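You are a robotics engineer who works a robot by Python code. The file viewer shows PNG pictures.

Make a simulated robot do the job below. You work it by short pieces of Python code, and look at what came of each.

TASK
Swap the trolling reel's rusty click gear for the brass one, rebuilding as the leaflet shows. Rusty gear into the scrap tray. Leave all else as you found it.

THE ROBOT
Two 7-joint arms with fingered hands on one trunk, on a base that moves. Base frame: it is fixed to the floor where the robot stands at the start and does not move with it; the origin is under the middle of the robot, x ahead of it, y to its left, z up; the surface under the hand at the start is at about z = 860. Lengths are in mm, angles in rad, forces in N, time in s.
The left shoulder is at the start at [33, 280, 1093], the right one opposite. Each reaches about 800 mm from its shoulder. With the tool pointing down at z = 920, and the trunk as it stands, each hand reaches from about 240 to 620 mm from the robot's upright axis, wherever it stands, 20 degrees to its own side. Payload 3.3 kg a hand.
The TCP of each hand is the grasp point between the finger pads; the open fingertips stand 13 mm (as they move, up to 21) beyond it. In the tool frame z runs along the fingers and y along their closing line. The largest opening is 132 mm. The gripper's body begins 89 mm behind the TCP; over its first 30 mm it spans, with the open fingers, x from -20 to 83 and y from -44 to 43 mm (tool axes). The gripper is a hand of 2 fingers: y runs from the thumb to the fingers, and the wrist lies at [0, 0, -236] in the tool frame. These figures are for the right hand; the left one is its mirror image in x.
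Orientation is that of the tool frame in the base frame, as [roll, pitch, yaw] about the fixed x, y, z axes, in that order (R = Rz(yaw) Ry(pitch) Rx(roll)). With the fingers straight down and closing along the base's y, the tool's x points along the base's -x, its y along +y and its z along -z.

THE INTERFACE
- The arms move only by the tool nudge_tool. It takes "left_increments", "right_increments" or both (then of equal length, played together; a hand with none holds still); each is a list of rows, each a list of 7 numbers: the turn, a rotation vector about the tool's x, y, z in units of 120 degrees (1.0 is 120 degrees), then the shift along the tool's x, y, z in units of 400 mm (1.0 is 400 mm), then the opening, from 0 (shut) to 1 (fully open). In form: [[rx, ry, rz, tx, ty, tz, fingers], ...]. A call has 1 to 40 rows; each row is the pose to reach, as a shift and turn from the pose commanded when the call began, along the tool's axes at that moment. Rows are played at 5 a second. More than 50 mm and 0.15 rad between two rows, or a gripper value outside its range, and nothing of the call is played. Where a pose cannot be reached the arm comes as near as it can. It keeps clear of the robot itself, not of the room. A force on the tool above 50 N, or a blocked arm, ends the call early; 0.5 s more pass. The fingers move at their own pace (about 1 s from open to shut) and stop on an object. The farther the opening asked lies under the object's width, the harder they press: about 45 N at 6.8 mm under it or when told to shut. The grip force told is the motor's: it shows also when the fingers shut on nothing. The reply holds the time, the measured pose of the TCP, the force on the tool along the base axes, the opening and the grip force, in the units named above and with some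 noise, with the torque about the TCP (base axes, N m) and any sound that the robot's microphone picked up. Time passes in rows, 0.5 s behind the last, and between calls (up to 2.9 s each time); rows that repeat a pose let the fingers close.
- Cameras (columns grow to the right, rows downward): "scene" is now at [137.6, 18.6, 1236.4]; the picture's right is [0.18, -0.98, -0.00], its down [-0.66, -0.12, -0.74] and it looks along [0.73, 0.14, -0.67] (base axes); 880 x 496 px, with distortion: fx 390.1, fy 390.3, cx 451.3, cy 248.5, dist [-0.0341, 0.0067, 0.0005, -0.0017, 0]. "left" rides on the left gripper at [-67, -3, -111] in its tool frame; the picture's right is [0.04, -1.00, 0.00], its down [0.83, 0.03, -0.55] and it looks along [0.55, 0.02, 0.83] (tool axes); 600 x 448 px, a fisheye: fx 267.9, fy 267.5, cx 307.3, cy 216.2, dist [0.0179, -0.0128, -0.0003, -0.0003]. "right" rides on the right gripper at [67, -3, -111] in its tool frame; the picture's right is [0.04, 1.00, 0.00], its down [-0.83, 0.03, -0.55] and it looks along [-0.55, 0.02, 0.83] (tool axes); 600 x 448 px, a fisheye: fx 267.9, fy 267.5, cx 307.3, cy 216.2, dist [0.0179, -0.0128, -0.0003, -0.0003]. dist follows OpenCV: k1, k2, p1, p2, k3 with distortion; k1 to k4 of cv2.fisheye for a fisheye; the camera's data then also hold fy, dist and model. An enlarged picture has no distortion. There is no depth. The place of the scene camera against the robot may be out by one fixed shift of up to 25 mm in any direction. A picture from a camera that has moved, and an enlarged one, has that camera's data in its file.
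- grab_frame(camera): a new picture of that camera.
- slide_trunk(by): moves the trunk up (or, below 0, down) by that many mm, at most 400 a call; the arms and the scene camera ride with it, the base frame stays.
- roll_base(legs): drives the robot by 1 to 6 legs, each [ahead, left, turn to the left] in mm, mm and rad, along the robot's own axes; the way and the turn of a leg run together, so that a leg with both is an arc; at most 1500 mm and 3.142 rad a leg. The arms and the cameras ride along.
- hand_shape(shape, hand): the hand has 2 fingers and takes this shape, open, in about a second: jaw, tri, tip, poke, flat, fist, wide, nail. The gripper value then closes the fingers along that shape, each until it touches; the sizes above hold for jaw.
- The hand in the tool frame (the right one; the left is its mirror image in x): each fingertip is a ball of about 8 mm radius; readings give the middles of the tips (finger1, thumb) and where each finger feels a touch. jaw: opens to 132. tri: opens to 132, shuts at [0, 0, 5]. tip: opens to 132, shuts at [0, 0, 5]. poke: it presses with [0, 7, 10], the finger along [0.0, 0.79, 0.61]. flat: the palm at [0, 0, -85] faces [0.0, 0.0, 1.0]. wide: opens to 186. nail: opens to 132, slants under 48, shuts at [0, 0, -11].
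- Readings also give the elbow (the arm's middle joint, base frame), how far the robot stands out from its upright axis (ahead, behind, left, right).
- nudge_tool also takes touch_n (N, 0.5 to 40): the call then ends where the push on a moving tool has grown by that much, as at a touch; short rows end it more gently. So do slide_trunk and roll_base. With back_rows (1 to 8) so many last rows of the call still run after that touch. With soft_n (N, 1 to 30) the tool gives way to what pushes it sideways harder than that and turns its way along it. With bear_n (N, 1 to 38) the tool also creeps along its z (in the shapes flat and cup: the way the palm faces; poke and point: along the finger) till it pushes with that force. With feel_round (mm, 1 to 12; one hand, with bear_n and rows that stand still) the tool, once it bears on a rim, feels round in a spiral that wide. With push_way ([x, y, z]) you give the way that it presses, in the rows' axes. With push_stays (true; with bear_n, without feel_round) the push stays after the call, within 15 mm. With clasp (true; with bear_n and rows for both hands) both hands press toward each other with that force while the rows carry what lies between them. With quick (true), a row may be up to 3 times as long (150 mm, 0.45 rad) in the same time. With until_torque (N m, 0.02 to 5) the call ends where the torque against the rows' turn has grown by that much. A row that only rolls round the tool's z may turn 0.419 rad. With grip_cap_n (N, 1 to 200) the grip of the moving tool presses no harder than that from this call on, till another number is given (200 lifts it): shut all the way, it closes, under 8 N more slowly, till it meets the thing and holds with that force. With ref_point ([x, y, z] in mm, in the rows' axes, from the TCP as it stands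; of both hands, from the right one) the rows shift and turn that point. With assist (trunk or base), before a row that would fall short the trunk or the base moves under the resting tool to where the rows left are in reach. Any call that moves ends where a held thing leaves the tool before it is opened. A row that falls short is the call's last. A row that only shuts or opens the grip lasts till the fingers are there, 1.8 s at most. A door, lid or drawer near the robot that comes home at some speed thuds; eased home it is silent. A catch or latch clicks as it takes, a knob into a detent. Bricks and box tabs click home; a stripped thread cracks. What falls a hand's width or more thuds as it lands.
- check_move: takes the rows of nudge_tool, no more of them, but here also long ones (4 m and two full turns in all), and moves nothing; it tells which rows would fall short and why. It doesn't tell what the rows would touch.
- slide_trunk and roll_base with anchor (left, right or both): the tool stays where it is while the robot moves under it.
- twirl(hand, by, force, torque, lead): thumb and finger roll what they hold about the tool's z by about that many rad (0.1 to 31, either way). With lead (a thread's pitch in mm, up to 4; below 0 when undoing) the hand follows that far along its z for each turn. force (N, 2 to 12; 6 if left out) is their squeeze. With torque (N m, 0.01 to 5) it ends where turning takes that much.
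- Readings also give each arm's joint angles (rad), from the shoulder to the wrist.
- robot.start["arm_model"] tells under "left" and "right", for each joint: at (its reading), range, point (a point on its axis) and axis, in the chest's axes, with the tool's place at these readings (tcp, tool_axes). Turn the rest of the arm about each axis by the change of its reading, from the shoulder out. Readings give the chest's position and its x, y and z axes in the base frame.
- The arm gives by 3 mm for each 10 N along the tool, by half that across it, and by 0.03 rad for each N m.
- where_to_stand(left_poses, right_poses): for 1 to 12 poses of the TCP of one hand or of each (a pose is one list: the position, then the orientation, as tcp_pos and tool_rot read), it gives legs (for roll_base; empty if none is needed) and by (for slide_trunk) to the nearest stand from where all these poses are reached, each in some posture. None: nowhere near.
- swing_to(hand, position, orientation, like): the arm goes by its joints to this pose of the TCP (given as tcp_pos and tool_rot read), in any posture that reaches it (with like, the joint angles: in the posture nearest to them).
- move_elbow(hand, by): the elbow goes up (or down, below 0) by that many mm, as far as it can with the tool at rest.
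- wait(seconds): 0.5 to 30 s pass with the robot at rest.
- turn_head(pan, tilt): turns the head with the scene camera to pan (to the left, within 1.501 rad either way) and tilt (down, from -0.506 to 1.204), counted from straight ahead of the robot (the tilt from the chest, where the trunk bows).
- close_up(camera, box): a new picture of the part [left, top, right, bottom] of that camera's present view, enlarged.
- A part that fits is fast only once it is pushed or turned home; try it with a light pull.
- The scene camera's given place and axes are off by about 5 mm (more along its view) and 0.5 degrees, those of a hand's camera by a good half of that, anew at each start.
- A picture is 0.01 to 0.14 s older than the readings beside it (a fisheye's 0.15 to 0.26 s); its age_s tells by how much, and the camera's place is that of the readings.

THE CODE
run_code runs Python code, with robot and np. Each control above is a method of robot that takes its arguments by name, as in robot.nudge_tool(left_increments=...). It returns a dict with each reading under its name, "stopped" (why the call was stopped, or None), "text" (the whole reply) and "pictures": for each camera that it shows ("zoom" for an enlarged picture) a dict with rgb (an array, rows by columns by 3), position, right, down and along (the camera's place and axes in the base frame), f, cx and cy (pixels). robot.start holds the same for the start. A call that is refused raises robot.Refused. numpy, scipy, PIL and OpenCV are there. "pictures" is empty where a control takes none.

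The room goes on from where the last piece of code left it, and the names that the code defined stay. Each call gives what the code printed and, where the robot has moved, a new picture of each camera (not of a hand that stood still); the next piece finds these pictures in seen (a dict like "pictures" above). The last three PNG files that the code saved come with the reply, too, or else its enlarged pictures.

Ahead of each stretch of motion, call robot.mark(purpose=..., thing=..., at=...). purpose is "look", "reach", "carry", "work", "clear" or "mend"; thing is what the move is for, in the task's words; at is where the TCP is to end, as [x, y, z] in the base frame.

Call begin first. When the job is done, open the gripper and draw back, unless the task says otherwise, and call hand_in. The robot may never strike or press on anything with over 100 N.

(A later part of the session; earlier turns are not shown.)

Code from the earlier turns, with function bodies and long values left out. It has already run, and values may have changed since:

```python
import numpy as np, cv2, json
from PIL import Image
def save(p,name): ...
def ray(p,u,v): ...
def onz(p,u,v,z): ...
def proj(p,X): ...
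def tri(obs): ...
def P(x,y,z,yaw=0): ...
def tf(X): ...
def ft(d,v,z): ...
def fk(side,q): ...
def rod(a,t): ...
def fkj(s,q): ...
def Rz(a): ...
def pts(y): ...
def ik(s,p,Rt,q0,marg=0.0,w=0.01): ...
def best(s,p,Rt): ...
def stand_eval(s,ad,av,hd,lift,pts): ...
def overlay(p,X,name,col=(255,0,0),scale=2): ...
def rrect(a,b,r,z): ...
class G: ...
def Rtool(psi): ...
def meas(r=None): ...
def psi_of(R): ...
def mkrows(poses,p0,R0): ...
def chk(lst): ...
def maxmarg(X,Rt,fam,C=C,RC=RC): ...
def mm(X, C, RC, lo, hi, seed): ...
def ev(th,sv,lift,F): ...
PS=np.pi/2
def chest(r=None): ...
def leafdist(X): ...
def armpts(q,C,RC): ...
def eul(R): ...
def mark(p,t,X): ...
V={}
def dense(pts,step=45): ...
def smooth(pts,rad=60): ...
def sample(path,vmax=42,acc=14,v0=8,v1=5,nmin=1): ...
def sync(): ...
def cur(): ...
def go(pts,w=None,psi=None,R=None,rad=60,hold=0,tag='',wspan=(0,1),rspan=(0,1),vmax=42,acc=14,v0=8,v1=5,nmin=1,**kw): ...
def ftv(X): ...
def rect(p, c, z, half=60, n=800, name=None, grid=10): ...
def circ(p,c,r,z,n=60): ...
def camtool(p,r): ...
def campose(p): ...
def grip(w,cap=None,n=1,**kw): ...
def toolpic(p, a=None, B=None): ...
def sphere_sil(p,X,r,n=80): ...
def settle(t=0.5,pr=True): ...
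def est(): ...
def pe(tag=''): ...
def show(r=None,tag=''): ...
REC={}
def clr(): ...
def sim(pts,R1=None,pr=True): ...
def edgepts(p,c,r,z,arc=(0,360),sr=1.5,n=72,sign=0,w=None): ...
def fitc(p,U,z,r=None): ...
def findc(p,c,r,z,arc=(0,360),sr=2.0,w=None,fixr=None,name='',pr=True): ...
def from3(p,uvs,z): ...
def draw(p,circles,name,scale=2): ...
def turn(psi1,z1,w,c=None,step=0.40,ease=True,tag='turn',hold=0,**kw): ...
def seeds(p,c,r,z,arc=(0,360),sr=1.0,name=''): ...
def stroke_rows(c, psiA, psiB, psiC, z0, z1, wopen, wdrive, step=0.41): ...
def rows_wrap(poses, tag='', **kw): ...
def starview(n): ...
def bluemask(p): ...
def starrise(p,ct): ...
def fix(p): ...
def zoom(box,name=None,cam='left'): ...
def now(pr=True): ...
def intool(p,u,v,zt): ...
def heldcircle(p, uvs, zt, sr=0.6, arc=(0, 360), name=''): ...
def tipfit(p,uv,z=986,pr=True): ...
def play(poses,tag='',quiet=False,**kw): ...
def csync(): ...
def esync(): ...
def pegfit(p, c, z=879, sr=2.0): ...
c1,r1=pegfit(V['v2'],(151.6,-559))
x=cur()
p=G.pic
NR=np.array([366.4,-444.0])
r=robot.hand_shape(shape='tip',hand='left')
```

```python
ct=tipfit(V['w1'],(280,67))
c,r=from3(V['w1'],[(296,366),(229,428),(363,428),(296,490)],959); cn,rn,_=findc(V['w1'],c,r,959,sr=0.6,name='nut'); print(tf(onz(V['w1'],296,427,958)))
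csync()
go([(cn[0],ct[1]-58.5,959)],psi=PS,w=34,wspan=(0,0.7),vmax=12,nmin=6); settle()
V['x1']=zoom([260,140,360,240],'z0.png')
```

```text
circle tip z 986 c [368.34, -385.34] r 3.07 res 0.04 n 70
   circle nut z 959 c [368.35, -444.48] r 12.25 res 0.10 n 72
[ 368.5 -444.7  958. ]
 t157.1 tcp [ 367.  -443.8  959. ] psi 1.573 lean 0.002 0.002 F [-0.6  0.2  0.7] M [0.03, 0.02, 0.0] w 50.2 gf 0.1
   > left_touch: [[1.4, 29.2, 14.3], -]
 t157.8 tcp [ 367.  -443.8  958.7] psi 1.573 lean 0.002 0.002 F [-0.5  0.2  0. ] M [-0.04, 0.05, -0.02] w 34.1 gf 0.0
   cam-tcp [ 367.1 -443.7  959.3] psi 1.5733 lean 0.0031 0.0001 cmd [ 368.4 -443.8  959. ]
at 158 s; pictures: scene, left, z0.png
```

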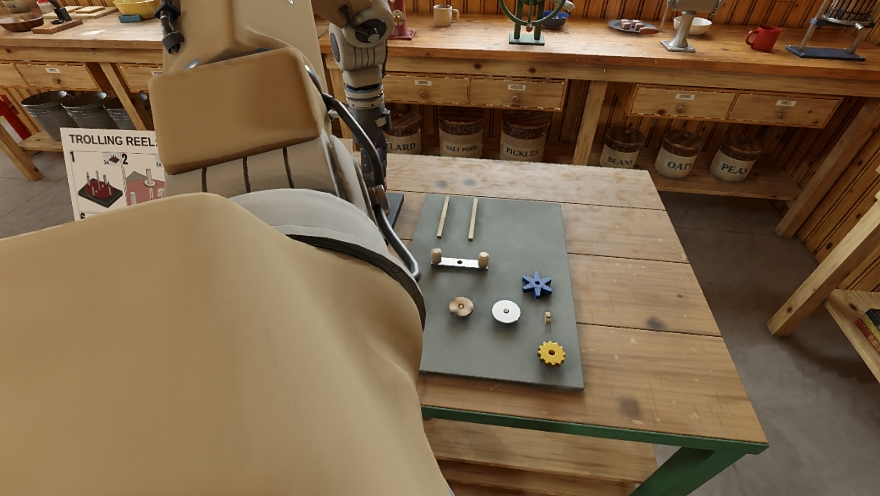

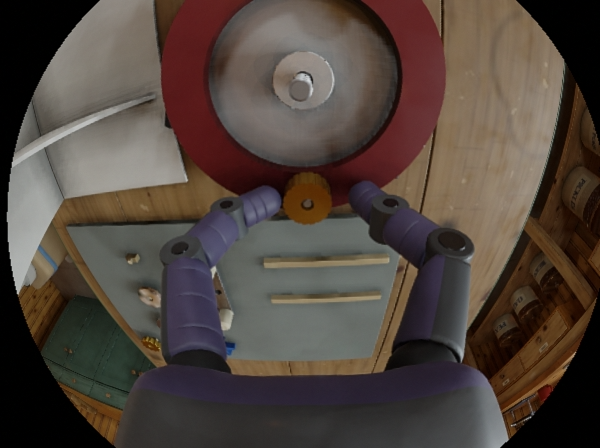

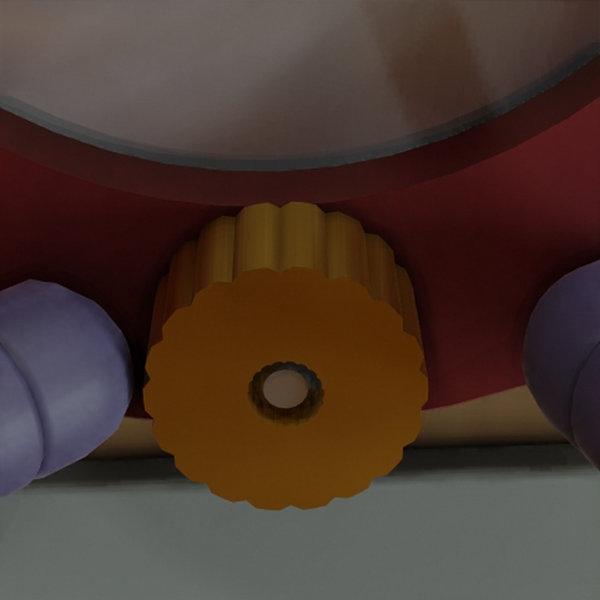

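```python
print(intool(V['x1'],286,393,0.3),intool(V['x1'],286,393,2),G.st['left_fingertips'])
mark('work','right thumb nut (unscrew)',(366.5,-443.8,962))
r=robot.twirl(hand='left',by=-1.5,force=6,lead=-1.25); G.st=r; print(r['text']); sync(); settle()
V['x2']=zoom([260,140,360,240],'z0.png')
```

```text
[ 0.1 -0.1  0.3] [ 1.1 -0.   2. ] [[-0.6, 21.1, 3.4], [-0.4, -27.2, 4.6]]
clock: 165.8
left_tcp_pos: [725.3, -142.7, 958.9]
left_tool_rot: [-3.139, -0.005, -0.328]
left_wrist_force: [0.2, -0.1, 0.0]
left_mean force: [-0.23, -0.36, -0.01]
left_moment: [0.0, -0.03, 0.0]
left_gripper_width: 29.2
left_finger_force: 0.0
left_shape: tip
left_fingertips: [[0.3, 22.8, 4.8], [-0.1, -23.0, 4.3]]
left_joint angles: [0.414, 2.005, -0.983, 1.347, -1.11, 0.501, 0.656]
left_elbow: [536.6, -51.5, 1324.3]
right_tcp_pos: [-112.6, -550.4, 1226.6]
right_tool_rot: [-3.139, -0.003, 1.765]
right_wrist_force: [0.1, 0.1, -0.2]
right_mean force: [0.13, 0.01, 0.02]
right_moment: [0.01, 0.01, -0.01]
right_gripper_width: 132.0
right_finger_force: 0.0
right_shape: jaw
right_fingertips: [[-0.1, 73.8, 4.5], [0.5, -74.0, 5.0]]
right_joint angles: [2.693, 0.105, -2.238, 1.388, -1.471, 1.145, 0.939]
right_elbow: [-255.4, -380.8, 1475.9]
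trunk travel left (down, up): [-505.0, 256.0]
robot x, y, heading: [-9.6, -157.0, -1.38]
stands out: [415.0, 296.0, 766.0, 356.0]
chest position: [-1.2, -162.4, 1222.6]
chest axes: [[0.193, -0.981, -0.0208], [0.9812, 0.1931, -0.0024], [0.0064, -0.0199, 0.9998]]
head pan, tilt: [1.25, 0.75]
fingers rolled: -1.501
strokes: 2
 t166.4 tcp [ 365.9 -445.   958.9] psi 3.065 lean 0.005 0.002 F [ 0.1 -0.3  0.5] M [0.02, 0.0, 0.01] w 29.2 gf 0.0
   cam-tcp [ 366.2 -443.6  958.3] psi 3.0644 lean 0.0030 0.0051 cmd [ 365.9 -445.   958.9]
at 166 s; pictures: scene, left, z0.png
```

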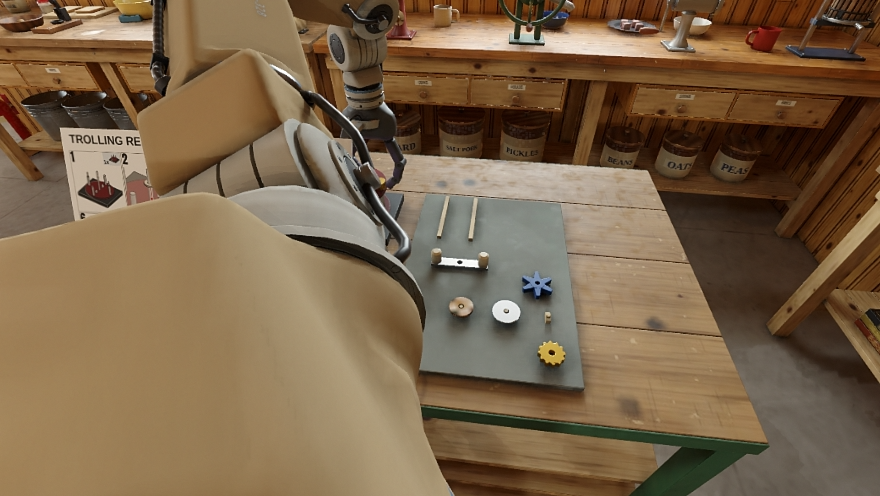

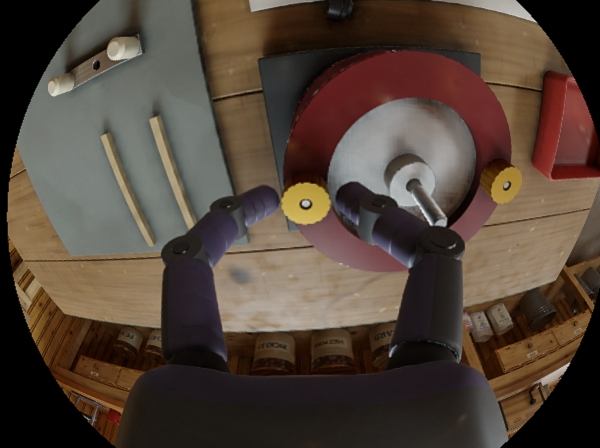

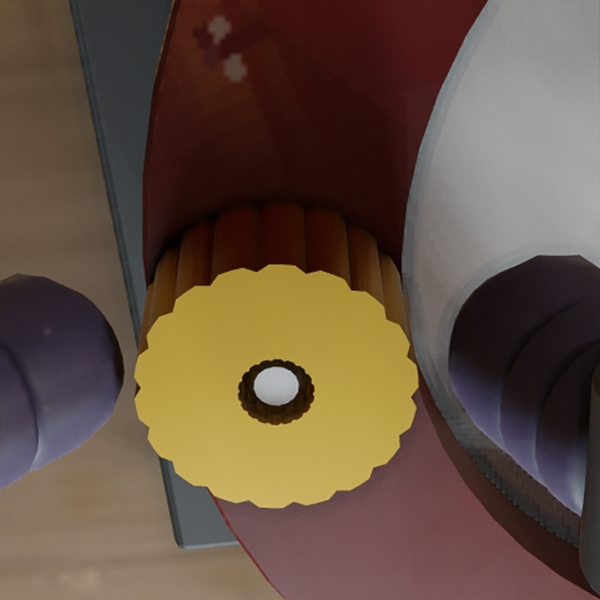

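```python
def nutstroke(c,psiA,psiB,psiC,zA,z0,z1,wopen=31,wgrip=17,step=0.41):
    P=lambda ps,z,w:(ft(c[0],c[1],z),Rtool(ps),w/132.)
    out=[]
    if abs(psiA-psiB)>1e-6:
        out+=[P(psiA,zA,wopen)]*2
        n=int(np.ceil(abs(psiA-psiB)/step)); out+=[P(psiA+(psiB-psiA)*(i+1)/n,zA+(z0-zA)*min(1,(i+1)/4),wopen) for i in range(n)]
    out+=[P(psiB,z0,wgrip)]*3
    n=int(np.ceil(abs(psiC-psiB)/step)); out+=[P(psiB+(psiC-psiB)*(i+1)/n,z0+(z1-z0)*(i+1)/n,wgrip) for i in range(n)]
    return out
def nutgap(p,zt=0.3):
    # stud top relative to the nut's top face, in picture rows
    a=p['rgb'].astype(float); return None
t,R=est(); G.cmd=(t,Rtool(3.065)); G.g=29.2/132
print(intool(V['x2'],277,391,-0.7))
NR=np.array([366.4,-444.2])
play(nutstroke(NR,3.065,3.065,4.712,959,959,959.5),'nut',grip_cap_n=9); pe()
z=959.6
play(nutstroke(NR,4.712,-0.6,4.712,z,z,z+2.6)+[(ft(*NR,z+2.6),Rtool(4.712),17/132)]*2,'nut',grip_cap_n=9); pe()
zoom([260,140,360,240],'z0.png');
```

```text
[-0.7  0.7 -0.7]
nut t168.9 tcp [ 366.5 -446.1  959.4] psi -1.565 lean -0.002 -0.006 F [ 1.1 -2.9  0. ] M [0.01, 0.01, -0.06] w 19.7 gf 9.0
   > left_touch: [[1.1, 12.5, 4.3], [-1.5, -11.5, 3.9]]
   est  [ 366.4 -445.5  959.5] psi -1.565 lean -0.002 -0.005 cmd [ 366.4 -444.2  959.5] tips [[-0.4, 17.2, 5.3], [0.3, -18.2, 4.0]]
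nut t177.2 tcp [ 367.7 -444.4  962.2] psi -1.569 lean -0.001 -0.004 F [ 1.1 -1.3 -1. ] M [0.02, -0.04, -0.04] w 20.4 gf 3.7
   > left_touch: [[0.2, 11.9, 5.0], [0.0, -10.6, 3.8]]
   est  [ 366.9 -444.9  961.8] psi -1.569 lean -0.002 -0.003 cmd [ 366.4 -444.2  962.2] tips [[-0.4, 17.2, 5.3], [0.3, -18.2, 4.0]]
at 177 s; pictures: scene, left, z0.png
```

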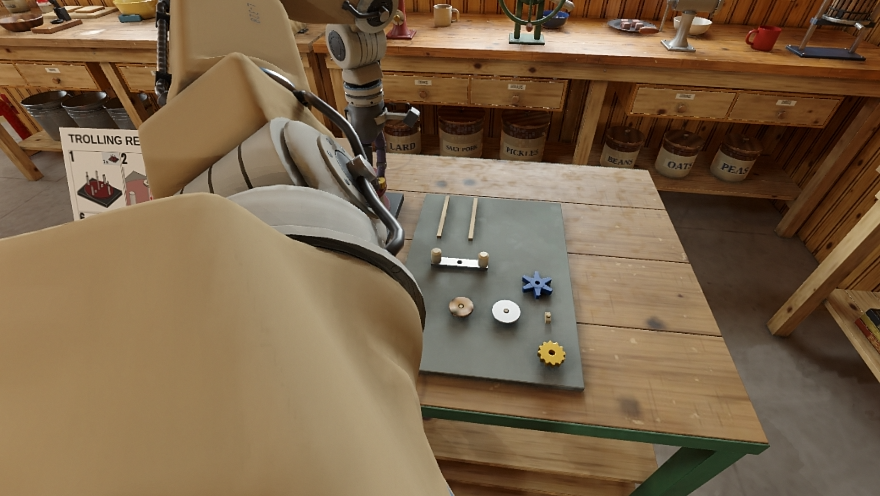

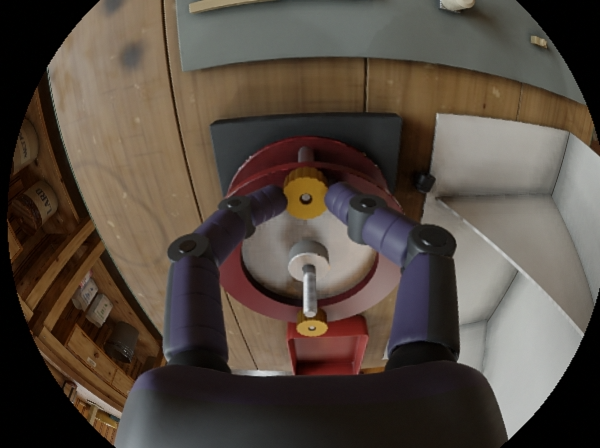

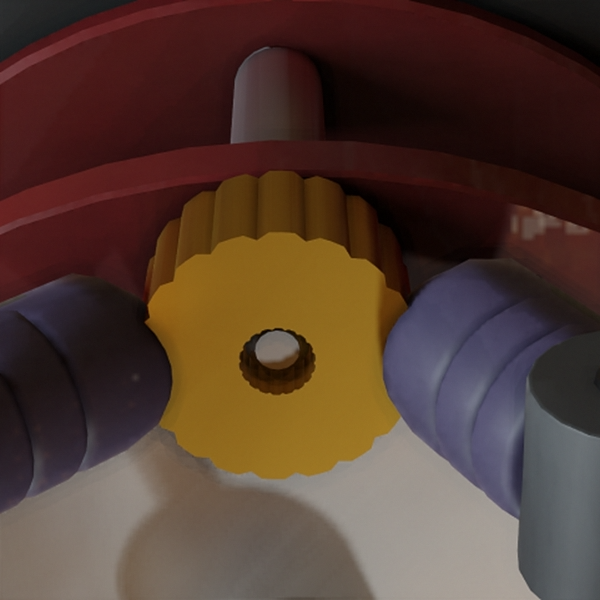

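```python
NR=np.array([366.2,-444.8]); ims=[]
z=962.2
for z0 in (960.2,961):
    play(nutstroke(NR,4.712,-0.6,4.712,z,z0,z0+1.0,wgrip=16),'nut',grip_cap_n=8); z=z0+1.0
    settle(); p=zoom([260,140,360,240]); ims.append(p['rgb'])
Image.fromarray(np.hstack(ims)).save('z0.png')
```

```text
nut t185.5 tcp [ 366.9 -446.1  962.1] psi -1.565 lean 0.003 -0.001 F [ 3.3 -0.8 -1.4] M [0.0, -0.04, -0.06] w 22.1 gf 7.6
   > left_touch: [[0.2, 11.8, 4.8], [-1.5, -10.8, 3.4]]
 t186.0 tcp [ 366.9 -446.1  962.1] psi -1.562 lean 0.001 0.000 F [ 2.6 -0.6 -0.9] M [0.05, -0.03, -0.03] w 22.1 gf 7.9
   > left_touch: [[1.5, 12.1, 5.9], [-1.4, -10.4, 4.3]]
   cam-tcp [ 365.9 -444.6  961.7] psi -1.5598 lean -0.0022 0.0008 cmd [ 366.2 -444.8  961.2]
nut t194.0 tcp [ 365.8 -443.6  962. ] psi -1.563 lean -0.002 0.005 F [1.1 1.9 0. ] M [0.01, -0.04, -0.02] w 20.2 gf 8.2
   > left_touch: [[-1.7, 13.9, 5.3], [-1.1, -10.7, 5.3]]
 t194.5 tcp [ 365.9 -443.6  962. ] psi -1.565 lean -0.002 0.005 F [ 1.9  2.  -0.1] M [-0.01, -0.01, -0.03] w 20.2 gf 8.0
   > left_touch: [[-2.3, 14.2, 5.0], [-0.8, -11.1, 5.4]]
   cam-tcp [ 364.8 -442.8  962.5] psi -1.5654 lean -0.0042 0.0053 cmd [ 366.2 -444.8  962. ]
at 195 s; pictures: scene, z0.png
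```

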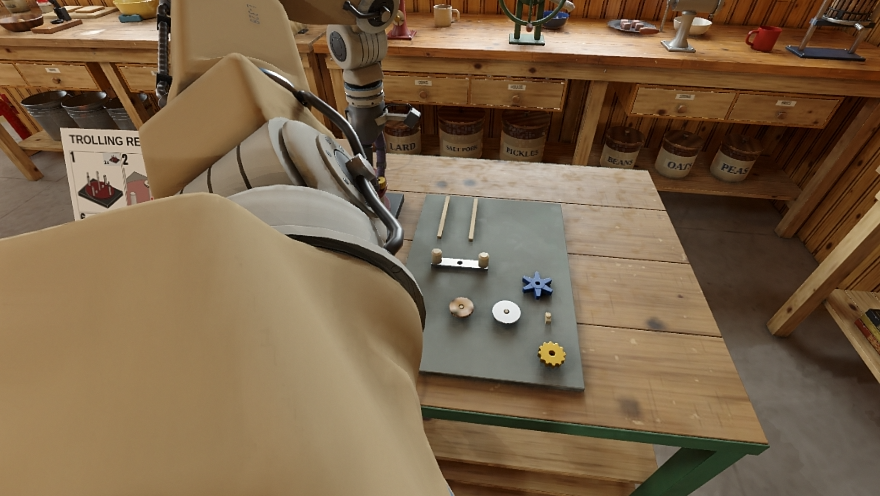

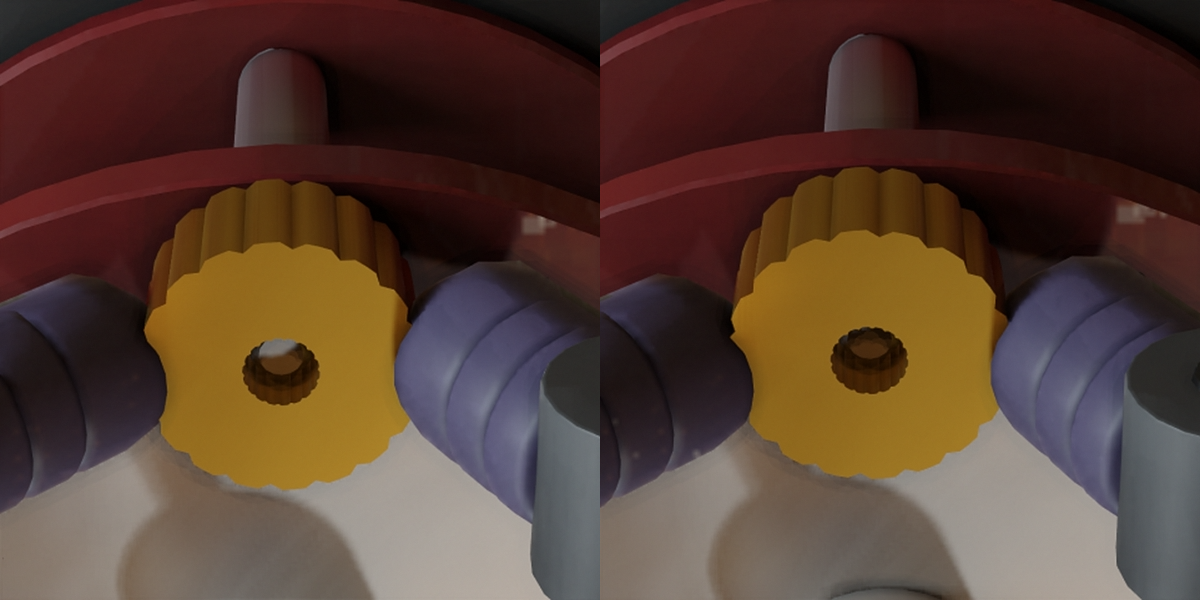

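```python
NR=np.array([366.4,-445.2]); G.cmd=(ft(365.8,-444.2,962),G.cmd[1])
play(nutstroke(NR,4.712,1.6,np.pi,962,961,961.4,wgrip=17),'nut',grip_cap_n=5); settle()
p=zoom([260,140,360,240],'z0.png')
x=cur(); go([(x[0],x[1],x[2]+6)],vmax=2,v0=2,v1=2,touch_n=3); settle(); zoom([260,140,360,240],'z1.png');
```

```text
nut t199.4 tcp [ 366.6 -446.   962.5] psi -3.135 lean 0.001 -0.001 F [1.2 1.1 0. ] M [0.0, 0.03, -0.01] w 20.6 gf 4.9
   > left_touch: [[-0.4, 11.6, 5.1], [0.1, -13.0, 4.8]]
 t199.9 tcp [ 366.6 -446.   962.5] psi -3.137 lean -0.001 -0.001 F [1.7 1.4 0.5] M [0.01, -0.04, -0.01] w 20.6 gf 5.2
   > left_touch: [[-0.4, 11.3, 5.1], [0.9, -11.2, 5.3]]
   cam-tcp [ 366.4 -445.2  962.3] psi -3.1351 lean 0.0021 0.0020 cmd [ 366.4 -445.2  961.4]
 t201.0 tcp [ 366.4 -446.1  968. ] psi -3.137 lean -0.001 -0.001 F [0.2 0.3 0.3] M [0.0, 0.03, 0.0] w 20.5 gf 5.2
   > left_touch: [[-0.2, 10.7, 4.8], [0.0, -12.0, 5.0]]
 t201.5 tcp [ 366.1 -446.   968. ] psi -3.137 lean 0.001 -0.003 F [ 0.5 -0.  -0.6] M [-0.02, 0.03, -0.04] w 20.5 gf 4.7
   > left_touch: [[0.0, 11.1, 4.5], [0.1, -11.7, 4.9]]
   cam-tcp [ 365.9 -445.1  967.1] psi -3.1378 lean 0.0011 0.0005 cmd [ 366.4 -445.2  967.4]
at 201 s; pictures: scene, left, z0.png, z1.png
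```

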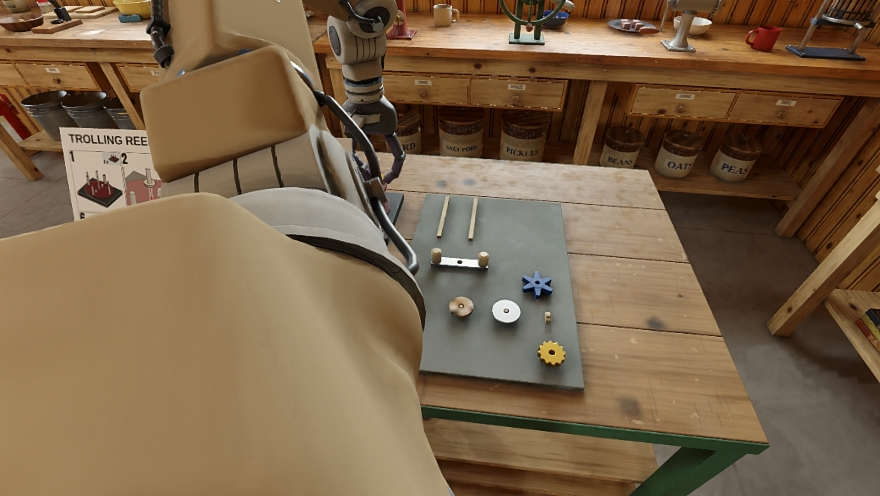

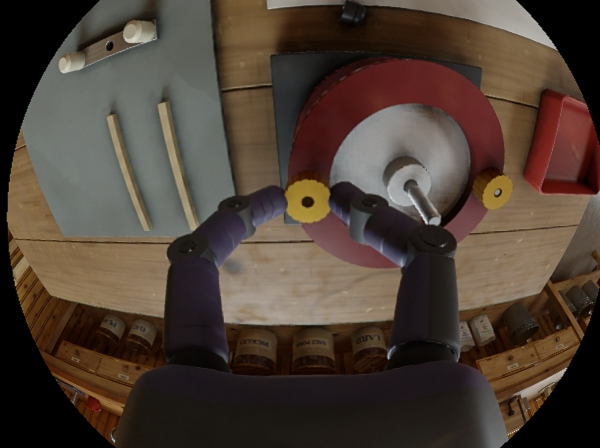

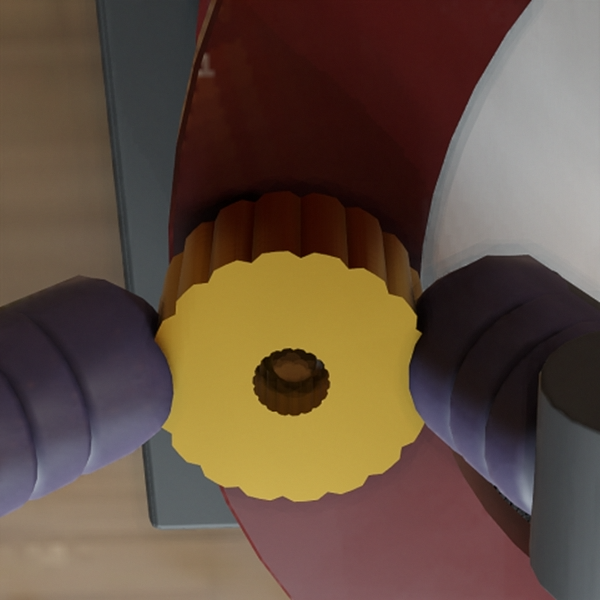

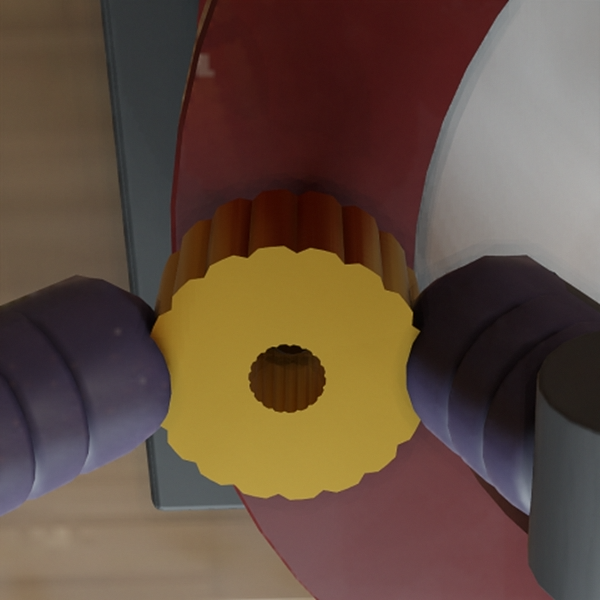

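```python
REC['nut1_inhand']=zoom([260,140,360,240])
mark('carry','right thumb nut',(205,-650,884))
go([(366.4,-445.2,1000),(355,-600,990),(205,-650,935),(205,-650,893)],rad=[15,80,30],v0=4)
go([(205,-650,876)],vmax=2.5,v0=2.5,v1=2.5,touch_n=2); REC['nut1']=pe()
mark('clear','right thumb nut',(205,-650,930))
x=cur(); play([(ft(x[0],x[1],x[2]+0.7),G.cmd[1],34/132)]*2,'open'); settle(); V['nut1']=zoom([260,140,360,240],'z0.png')
```

```text
t204.3 tcp [ 204.6 -652.   892.7] psi -3.137 lean -0.001 -0.001 F [ 0.3  0.6 -0.2] M [0.0, 0.02, 0.0] w 20.5 gf 5.0
   > left_touch: [[0.1, 12.0, 4.9], [-0.3, -11.1, 5.2]]
 t205.9 tcp [ 206.1 -651.9  884.1] psi -3.137 lean -0.001 -0.003 F [-0.5  0.4  0.7] M [-0.04, 0.02, -0.01] w 20.8 gf 5.0
   > left_touch: [[0.1, 11.5, 4.7], [-0.5, -11.5, 4.9]]
   > stopped in row 6 (left hand): the force on the tool changed by as much as was asked; the commanded pose now lies on the row's line, as far along as the tool got
   est  [ 205.7 -652.   883.6] psi -3.137 lean -0.000 -0.001 cmd [ 206.1 -651.9  884.1] tips [[-0.7, 18.4, 4.8], [-0.4, -17.9, 5.5]]
open t207.1 tcp [ 206.  -651.8  884.1] psi -3.137 lean -0.001 -0.003 F [-0.1 -0.5 -0.5] M [0.01, -0.01, -0.01] w 34.3 gf 0.0
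 t207.6 tcp [ 206.  -651.8  884.1] psi -3.137 lean -0.001 -0.003 F [0.1 0.  0. ] M [-0.03, 0.03, 0.02] w 34.4 gf 0.1
   cam-tcp [ 205.2 -651.9  883.1] psi -3.1372 lean 0.0005 0.0011 cmd [ 206.1 -651.9  884.8]
at 208 s; pictures: scene, left, z0.png
```

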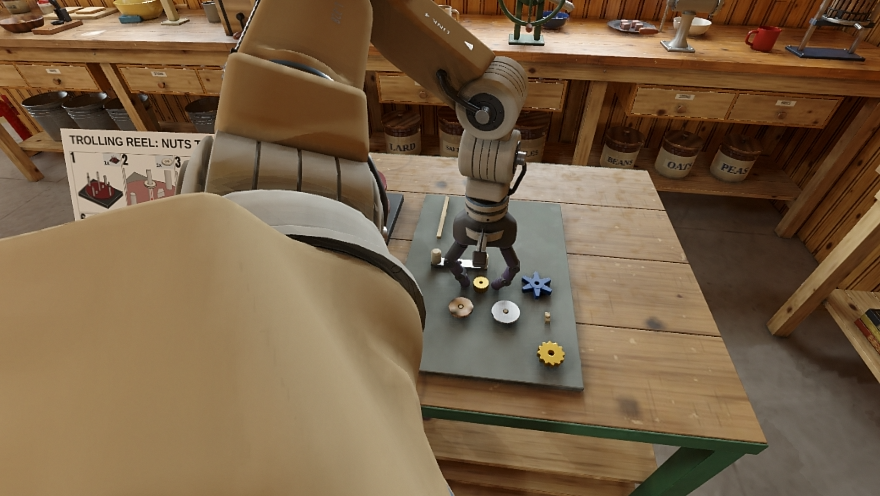

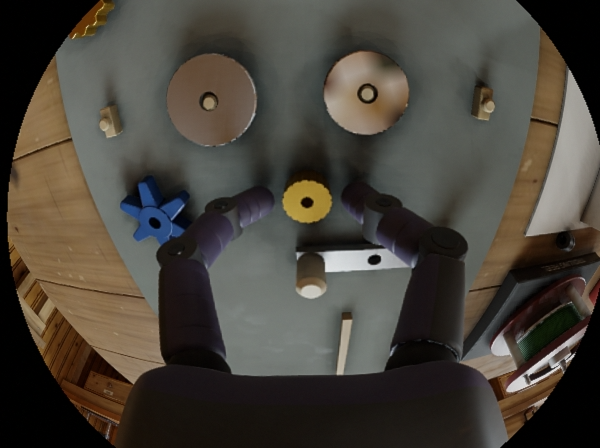

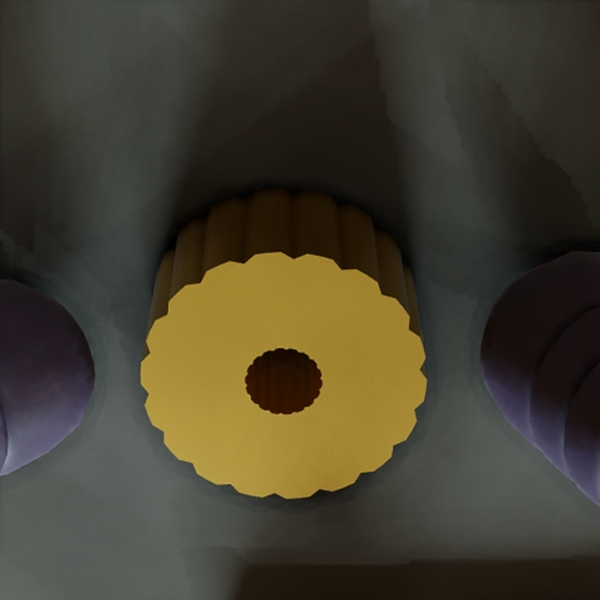

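```python
NL=np.array([366.6,-326.2])
mark('reach','left thumb nut',(*NL,960))
esync(); G.cmd=(G.cmd[0],Rtool(np.pi))
X=sample(smooth([cur(),(206,-652,940),(350,-590,1015),(*NL,1020),(*NL,961)],[30,90,25]),vmax=36,v1=4); n=len(X); print(n)
# turn steadily from psi=pi to psi=-0.5 with the shift
ps=np.pi+(-0.5-np.pi)*np.clip((np.arange(1,n+1)-1)/(n-2),0,1); print(np.abs(np.diff(ps)).max())
```

```text
17
0.2427728435726535
at 208 s; pictures: none, as the robot has not moved
```

```python
go([(206,-652,940),(350,-590,1015),(*NL,1020),(*NL,961)],psi=0.6,w=35,rad=[30,90,25],vmax=36,v1=4,rspan=(0.05,1)); settle(); clr()
V['y1']=zoom([260,140,360,240],'z0.png')
```

```text
t212.2 tcp [ 363.3 -325.2  962.5] psi 0.608 lean -0.004 0.002 F [-0.3  0.   0.1] M [-0.02, -0.01, 0.0] w 34.4 gf 0.1
 t212.7 tcp [ 363.4 -325.6  962.8] psi 0.611 lean -0.001 0.002 F [-0.4 -0.1 -0.3] M [-0.02, -0.01, 0.0] w 34.4 gf 0.1
   cam-tcp [ 364.3 -325.5  961.6] psi 0.6098 lean -0.0025 0.0016 cmd [ 366.6 -326.2  961. ]
   leaflet clearance upper/fore/wrist/hand [224, 161, 163, 153] elbow [ 159. -413. 1348.] q [0.113, 2.117, -1.559, 1.239, -0.166, 0.871, -1.527]
at 213 s; pictures: scene, left, z0.png
```

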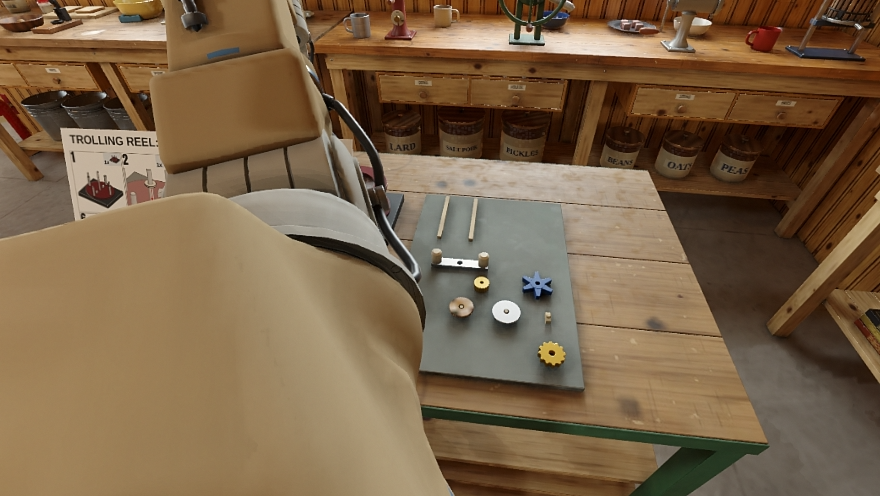

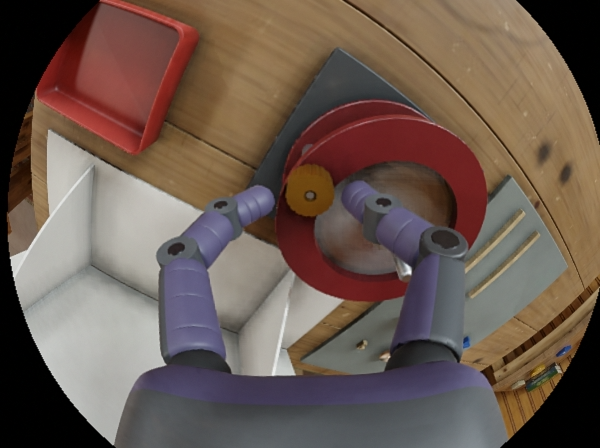

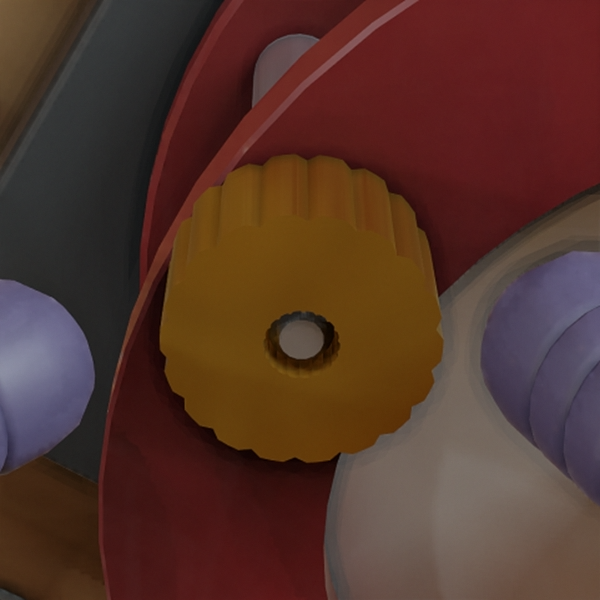

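```python
NL=tf(onz(V['y1'],302,343,957))[:2]; print(NL); csync()
mark('work','left thumb nut (unscrew)',(*NL,962))
P_=lambda ps,z,w,c=NL:(ft(c[0],c[1],z),Rtool(ps),w/132.)
play([P_(0.6,960.2,33),P_(0.6,959.2,30)]+[P_(0.6,959.2,15)]*3+[P_(0.7,959.2,15),P_(0.9,959.2,15)]+nutstroke(NL,0.9,0.9,4.712,0,959.2,959.8,wgrip=15)[3:],'nut',grip_cap_n=9)
settle(); p=zoom([260,140,360,240],'z0.png'); print(G.st['left_joint angles']); clr()
```

```text
[ 367.1 -325.5]
nut t217.2 tcp [ 368.9 -325.4  960.6] psi -1.561 lean -0.002 -0.001 F [-2.6 -1.3 -0.3] M [-0.04, 0.02, -0.05] w 20.6 gf 8.8
   > left_touch: [[0.9, 11.0, 4.7], [-0.7, -12.8, 4.1]]
 t217.7 tcp [ 368.9 -325.4  960.6] psi -1.566 lean -0.003 -0.001 F [-2.5 -0.9 -0.2] M [0.01, 0.02, -0.02] w 20.6 gf 9.1
   > left_touch: [[1.0, 11.6, 5.1], [-1.3, -13.0, 3.9]]
   cam-tcp [ 368.7 -325.4  958. ] psi -1.5655 lean -0.0033 -0.0004 cmd [ 367.1 -325.5  959.8]
[0.668, 1.939, -1.323, 0.895, -1.236, 0.623, 1.808]
   leaflet clearance upper/fore/wrist/hand [177, 158, 173, 156] elbow [ 161. -379. 1291.] q [0.668, 1.939, -1.323, 0.895, -1.236, 0.623, 1.808]
at 218 s; pictures: scene, left, z0.png
```

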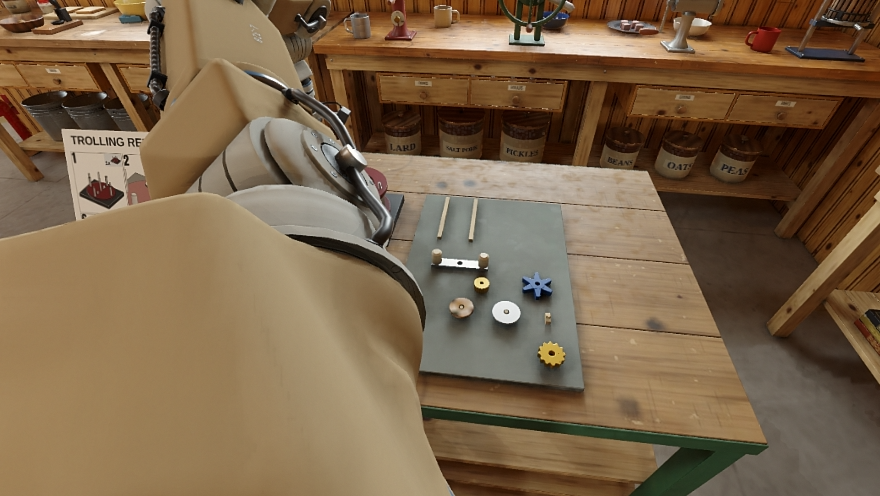

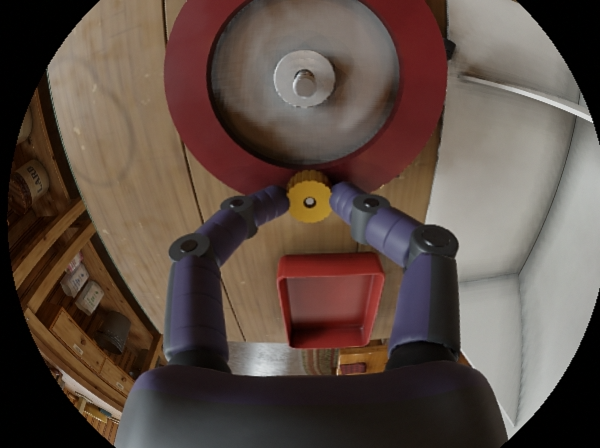

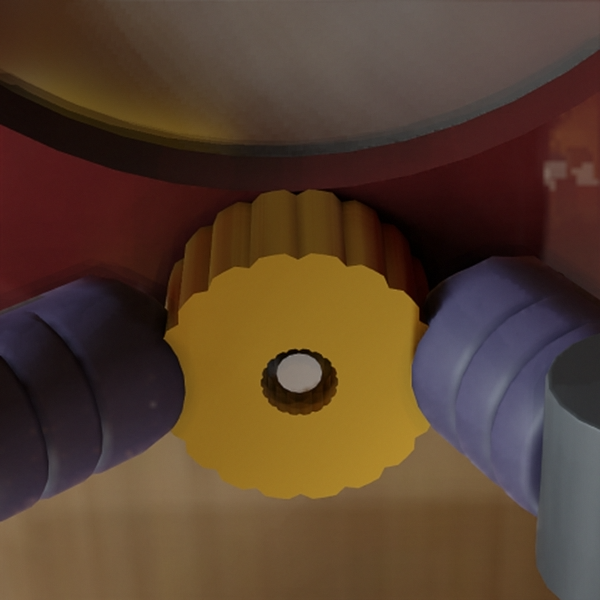

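```python
NL2=NL+np.array([-0.9,-0.2]); z=959.8
for z0,cap in ((959.8,8),(960.6,8),(961.2,6)):
    play(nutstroke(NL2,4.712,-0.6,4.712,z,z0,z0+0.8,wgrip=16),'nut',grip_cap_n=cap); z=z0+0.8
settle(); zoom([260,140,360,240],'z0.png')
x=cur(); go([(x[0],x[1],x[2]+6)],vmax=2,v0=2,v1=2,touch_n=3); settle(); zoom([260,140,360,240],'z1.png');
```

```text
nut t225.9 tcp [ 366.5 -327.6  960.9] psi -1.564 lean -0.005 0.001 F [-0.5  0.8 -0.4] M [-0.01, -0.01, -0.04] w 21.4 gf 8.6
   > left_touch: [[-0.1, 13.8, 5.3], [0.1, -11.6, 6.3]]
nut t234.6 tcp [ 367.8 -325.7  961.4] psi -1.566 lean -0.003 0.001 F [-1.9 -1.2  1.2] M [0.01, 0.01, 0.0] w 19.0 gf 7.7
   > left_touch: [[0.4, 11.8, 4.9], [0.1, -11.6, 4.9]]
nut t242.9 tcp [ 368.3 -325.7  961.7] psi -1.564 lean -0.003 -0.001 F [-0.3  0.  -1.1] M [-0.02, -0.0, -0.01] w 21.1 gf 6.0
   > left_touch: [[1.5, 11.1, 5.5], [-1.0, -11.7, 4.2]]
 t243.4 tcp [ 367.2 -325.   962.1] psi -1.569 lean -0.002 -0.002 F [-0.3 -0.2 -0.3] M [0.0, 0.0, 0.0] w 21.1 gf 6.0
   > left_touch: [[0.2, 11.1, 5.5], [-1.3, -11.8, 3.8]]
   cam-tcp [ 367.1 -324.3  961.9] psi -1.5704 lean -0.0023 -0.0017 cmd [ 366.2 -325.7  962. ]
 t244.5 tcp [ 367.9 -326.   966.9] psi -1.571 lean 0.001 -0.003 F [ 0.  -0.2 -0.8] M [0.02, 0.0, 0.01] w 21.1 gf 5.7
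   > left_touch: [[1.5, 12.0, 5.1], [-0.9, -12.1, 3.8]]
 t245.0 tcp [ 367.7 -325.9  966.9] psi -1.568 lean -0.002 -0.003 F [ 0.2  0.1 -0.4] M [0.02, 0.0, 0.01] w 21.1 gf 6.2
   > left_touch: [[0.4, 10.8, 4.8], [-0.1, -11.7, 4.4]]
   cam-tcp [ 367.4 -325.4  966.6] psi -1.5685 lean -0.0040 0.0009 cmd [ 366.2 -325.7  968. ]
at 245 s; pictures: scene, left, z0.png, z1.png
```

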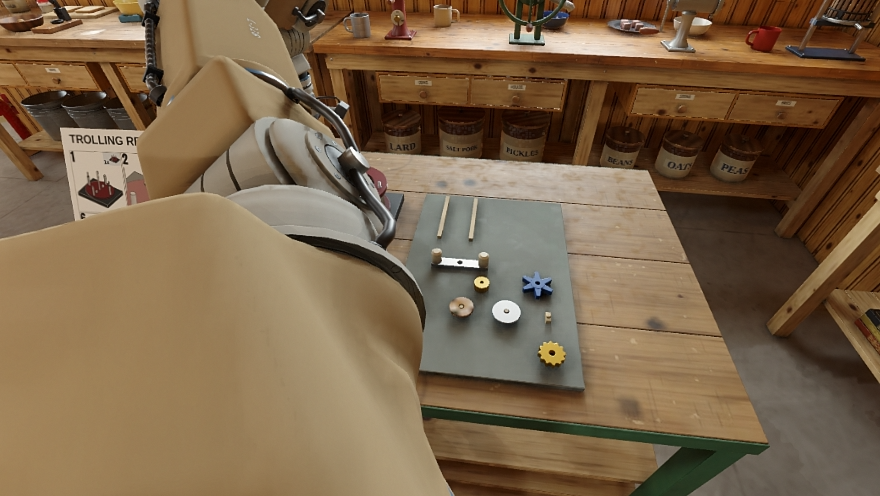

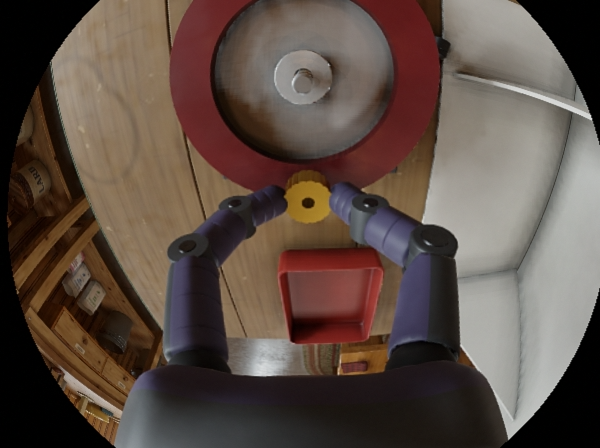

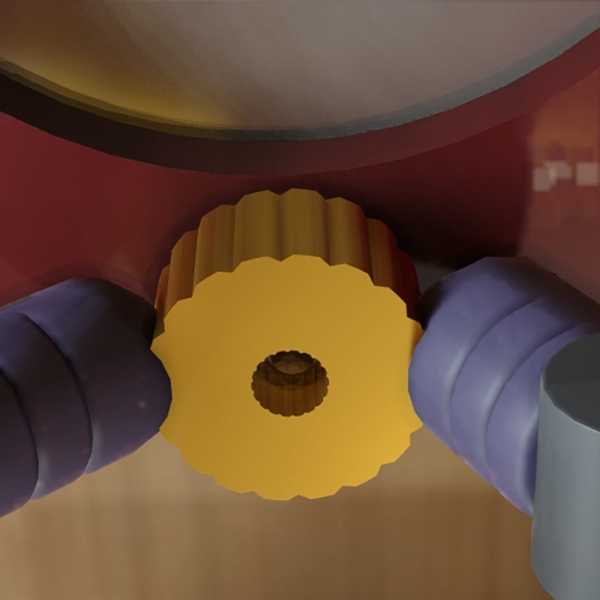

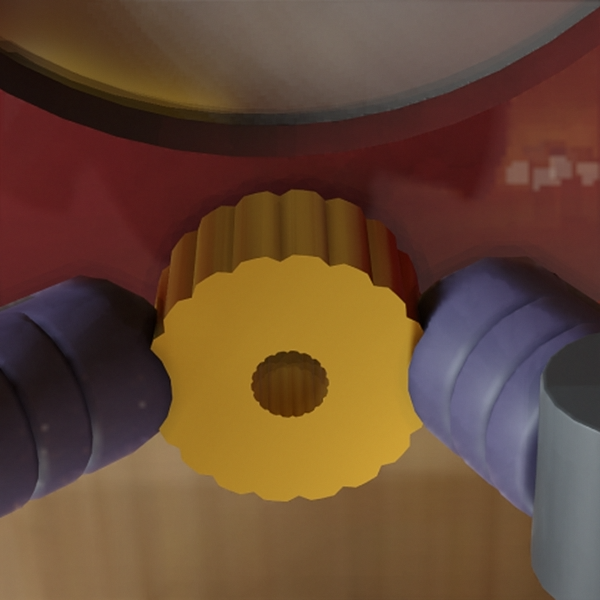

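```python
V['tray']=zoom([265,235,395,365],'z1.png')
mark('carry','left thumb nut',(205,-590,884))
esync()
path=[(367,-326,1022),(355,-600,1015),(205,-595,935),(205,-595,893)]
sim(path,Rtool(np.pi))
go(path,psi=np.pi,rad=[25,80,30],v0=4,rspan=(0.3,0.95)); clr()
go([(205,-595,876)],vmax=2.5,v0=2.5,v1=2.5,touch_n=2); REC['nut2']=pe()
mark('clear','left thumb nut',(205,-595,930))
x=cur(); play([(ft(x[0],x[1],x[2]+0.7),G.cmd[1],34/132)]*2,'open'); V['nut2']=zoom([260,140,360,240],'z0.png')
```

```text
sim min clearance 120 max err 0.0 min margin 0.19
 t249.2 tcp [ 205.2 -595.6  893.1] psi -3.134 lean -0.000 0.001 F [ 0.  -0.4 -0.3] M [0.02, -0.0, -0.03] w 21.1 gf 5.6
   > left_touch: [[1.4, 10.5, 5.1], [-1.1, -11.9, 3.9]]
   leaflet clearance upper/fore/wrist/hand [192, 133, 118, 117] elbow [ 182. -428. 1315.] q [0.148, 1.939, -0.649, 2.21, -0.953, 0.012, 1.63]
 t251.1 tcp [ 206.4 -595.8  882. ] psi -3.133 lean -0.000 0.001 F [ 0.7  1.2 -0.4] M [0.0, 0.0, -0.01] w 21.1 gf 5.5
   > left_touch: [[1.3, 11.3, 5.5], [-1.9, -12.4, 4.3]]
   > stopped in row 7 (left hand): the force on the tool changed by as much as was asked; the commanded pose now lies on the row's line, as far along as the tool got
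   est  [ 206.4 -595.4  882.1] psi -3.133 lean 0.000 0.001 cmd [ 206.4 -595.8  882. ] tips [[-0.1, 16.8, 5.5], [0.4, -18.0, 3.9]]
open t252.2 tcp [ 205.9 -595.3  883.3] psi -3.133 lean 0.002 0.001 F [ 0.3 -0.1  0.4] M [-0.0, -0.02, -0.02] w 34.4 gf 0.1
at 252 s; pictures: scene, left, z1.png, z0.png
```

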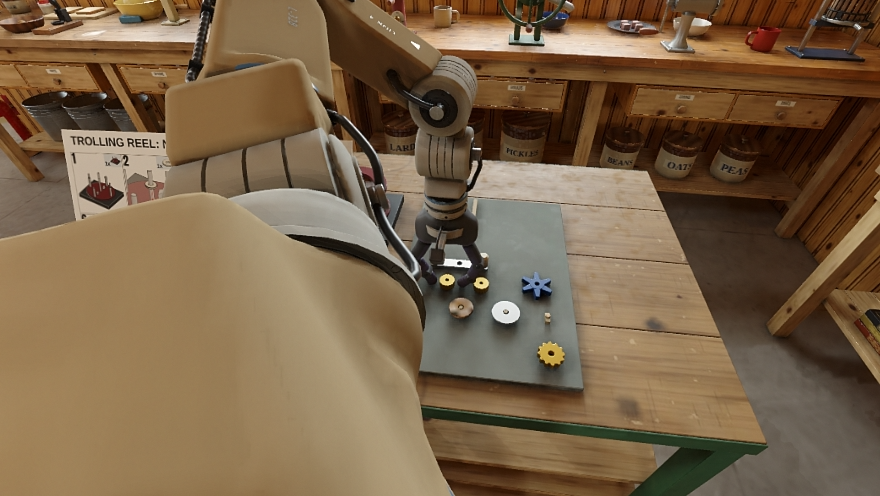

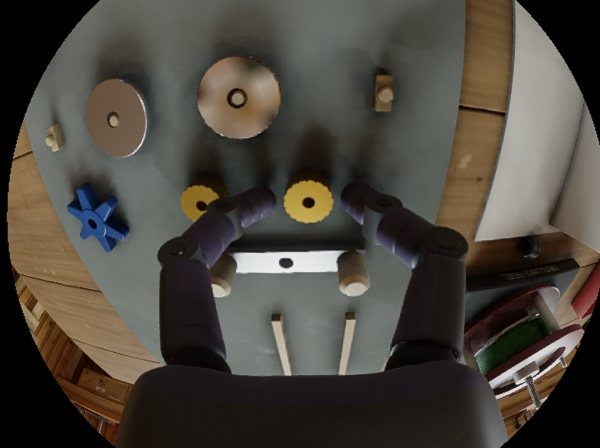

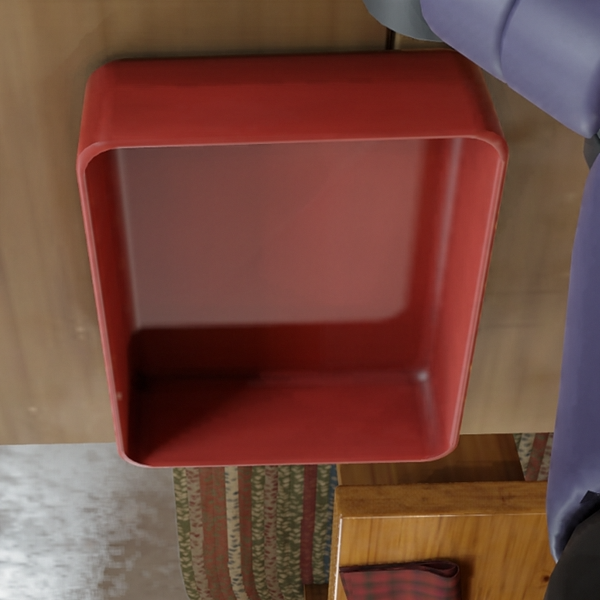

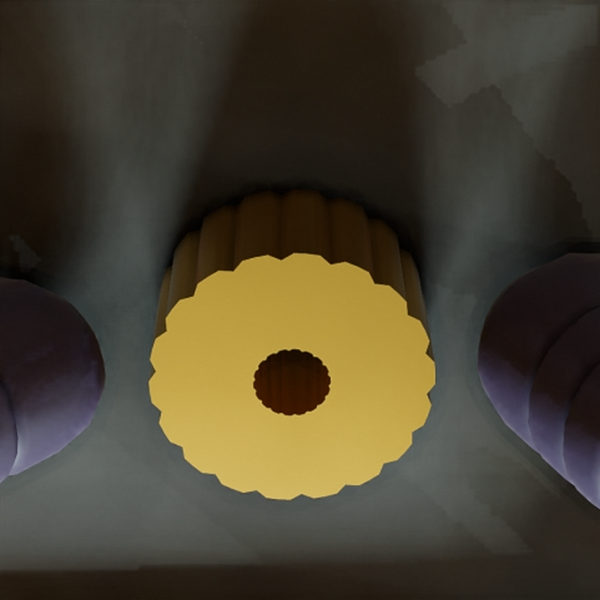

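```python
AX=np.array([366.8,-385.5])
mark('reach','ring',(*AX,940))
esync()
go([(206,-595,940),(350,-590,1010),(*AX,1015),(*AX,985)],psi=np.pi,w=132,wspan=(0.3,0.9),rad=[30,80,20])
r=robot.hand_shape(shape='wide',hand='left'); G.st=r; G.g=1.0; show(); print(r['left_fingertips']); now()
V['A2']=zoom([170,30,450,310],'z0.png')
```

```text
t255.1 tcp [ 366.9 -386.2  983.9] psi -3.133 lean 0.000 -0.002 F [-0.9 -0.1 -0.3] M [-0.0, -0.03, 0.0] w 132.1 gf 0.2
 t256.0 tcp [ 367.1 -386.4  984. ] psi -3.133 lean 0.002 0.001 F [1.2 0.2 0.3] M [-0.03, 0.0, 0.0] w 184.8 gf 0.1
[[-0.4, 100.4, -12.7], [-0.3, -101.4, -14.5]]
   cam-tcp [ 366.5 -385.8  984.9] psi -3.1331 lean 0.0017 0.0017 cmd [ 366.8 -385.5  985. ]
at 256 s; pictures: scene, left, z0.png
```

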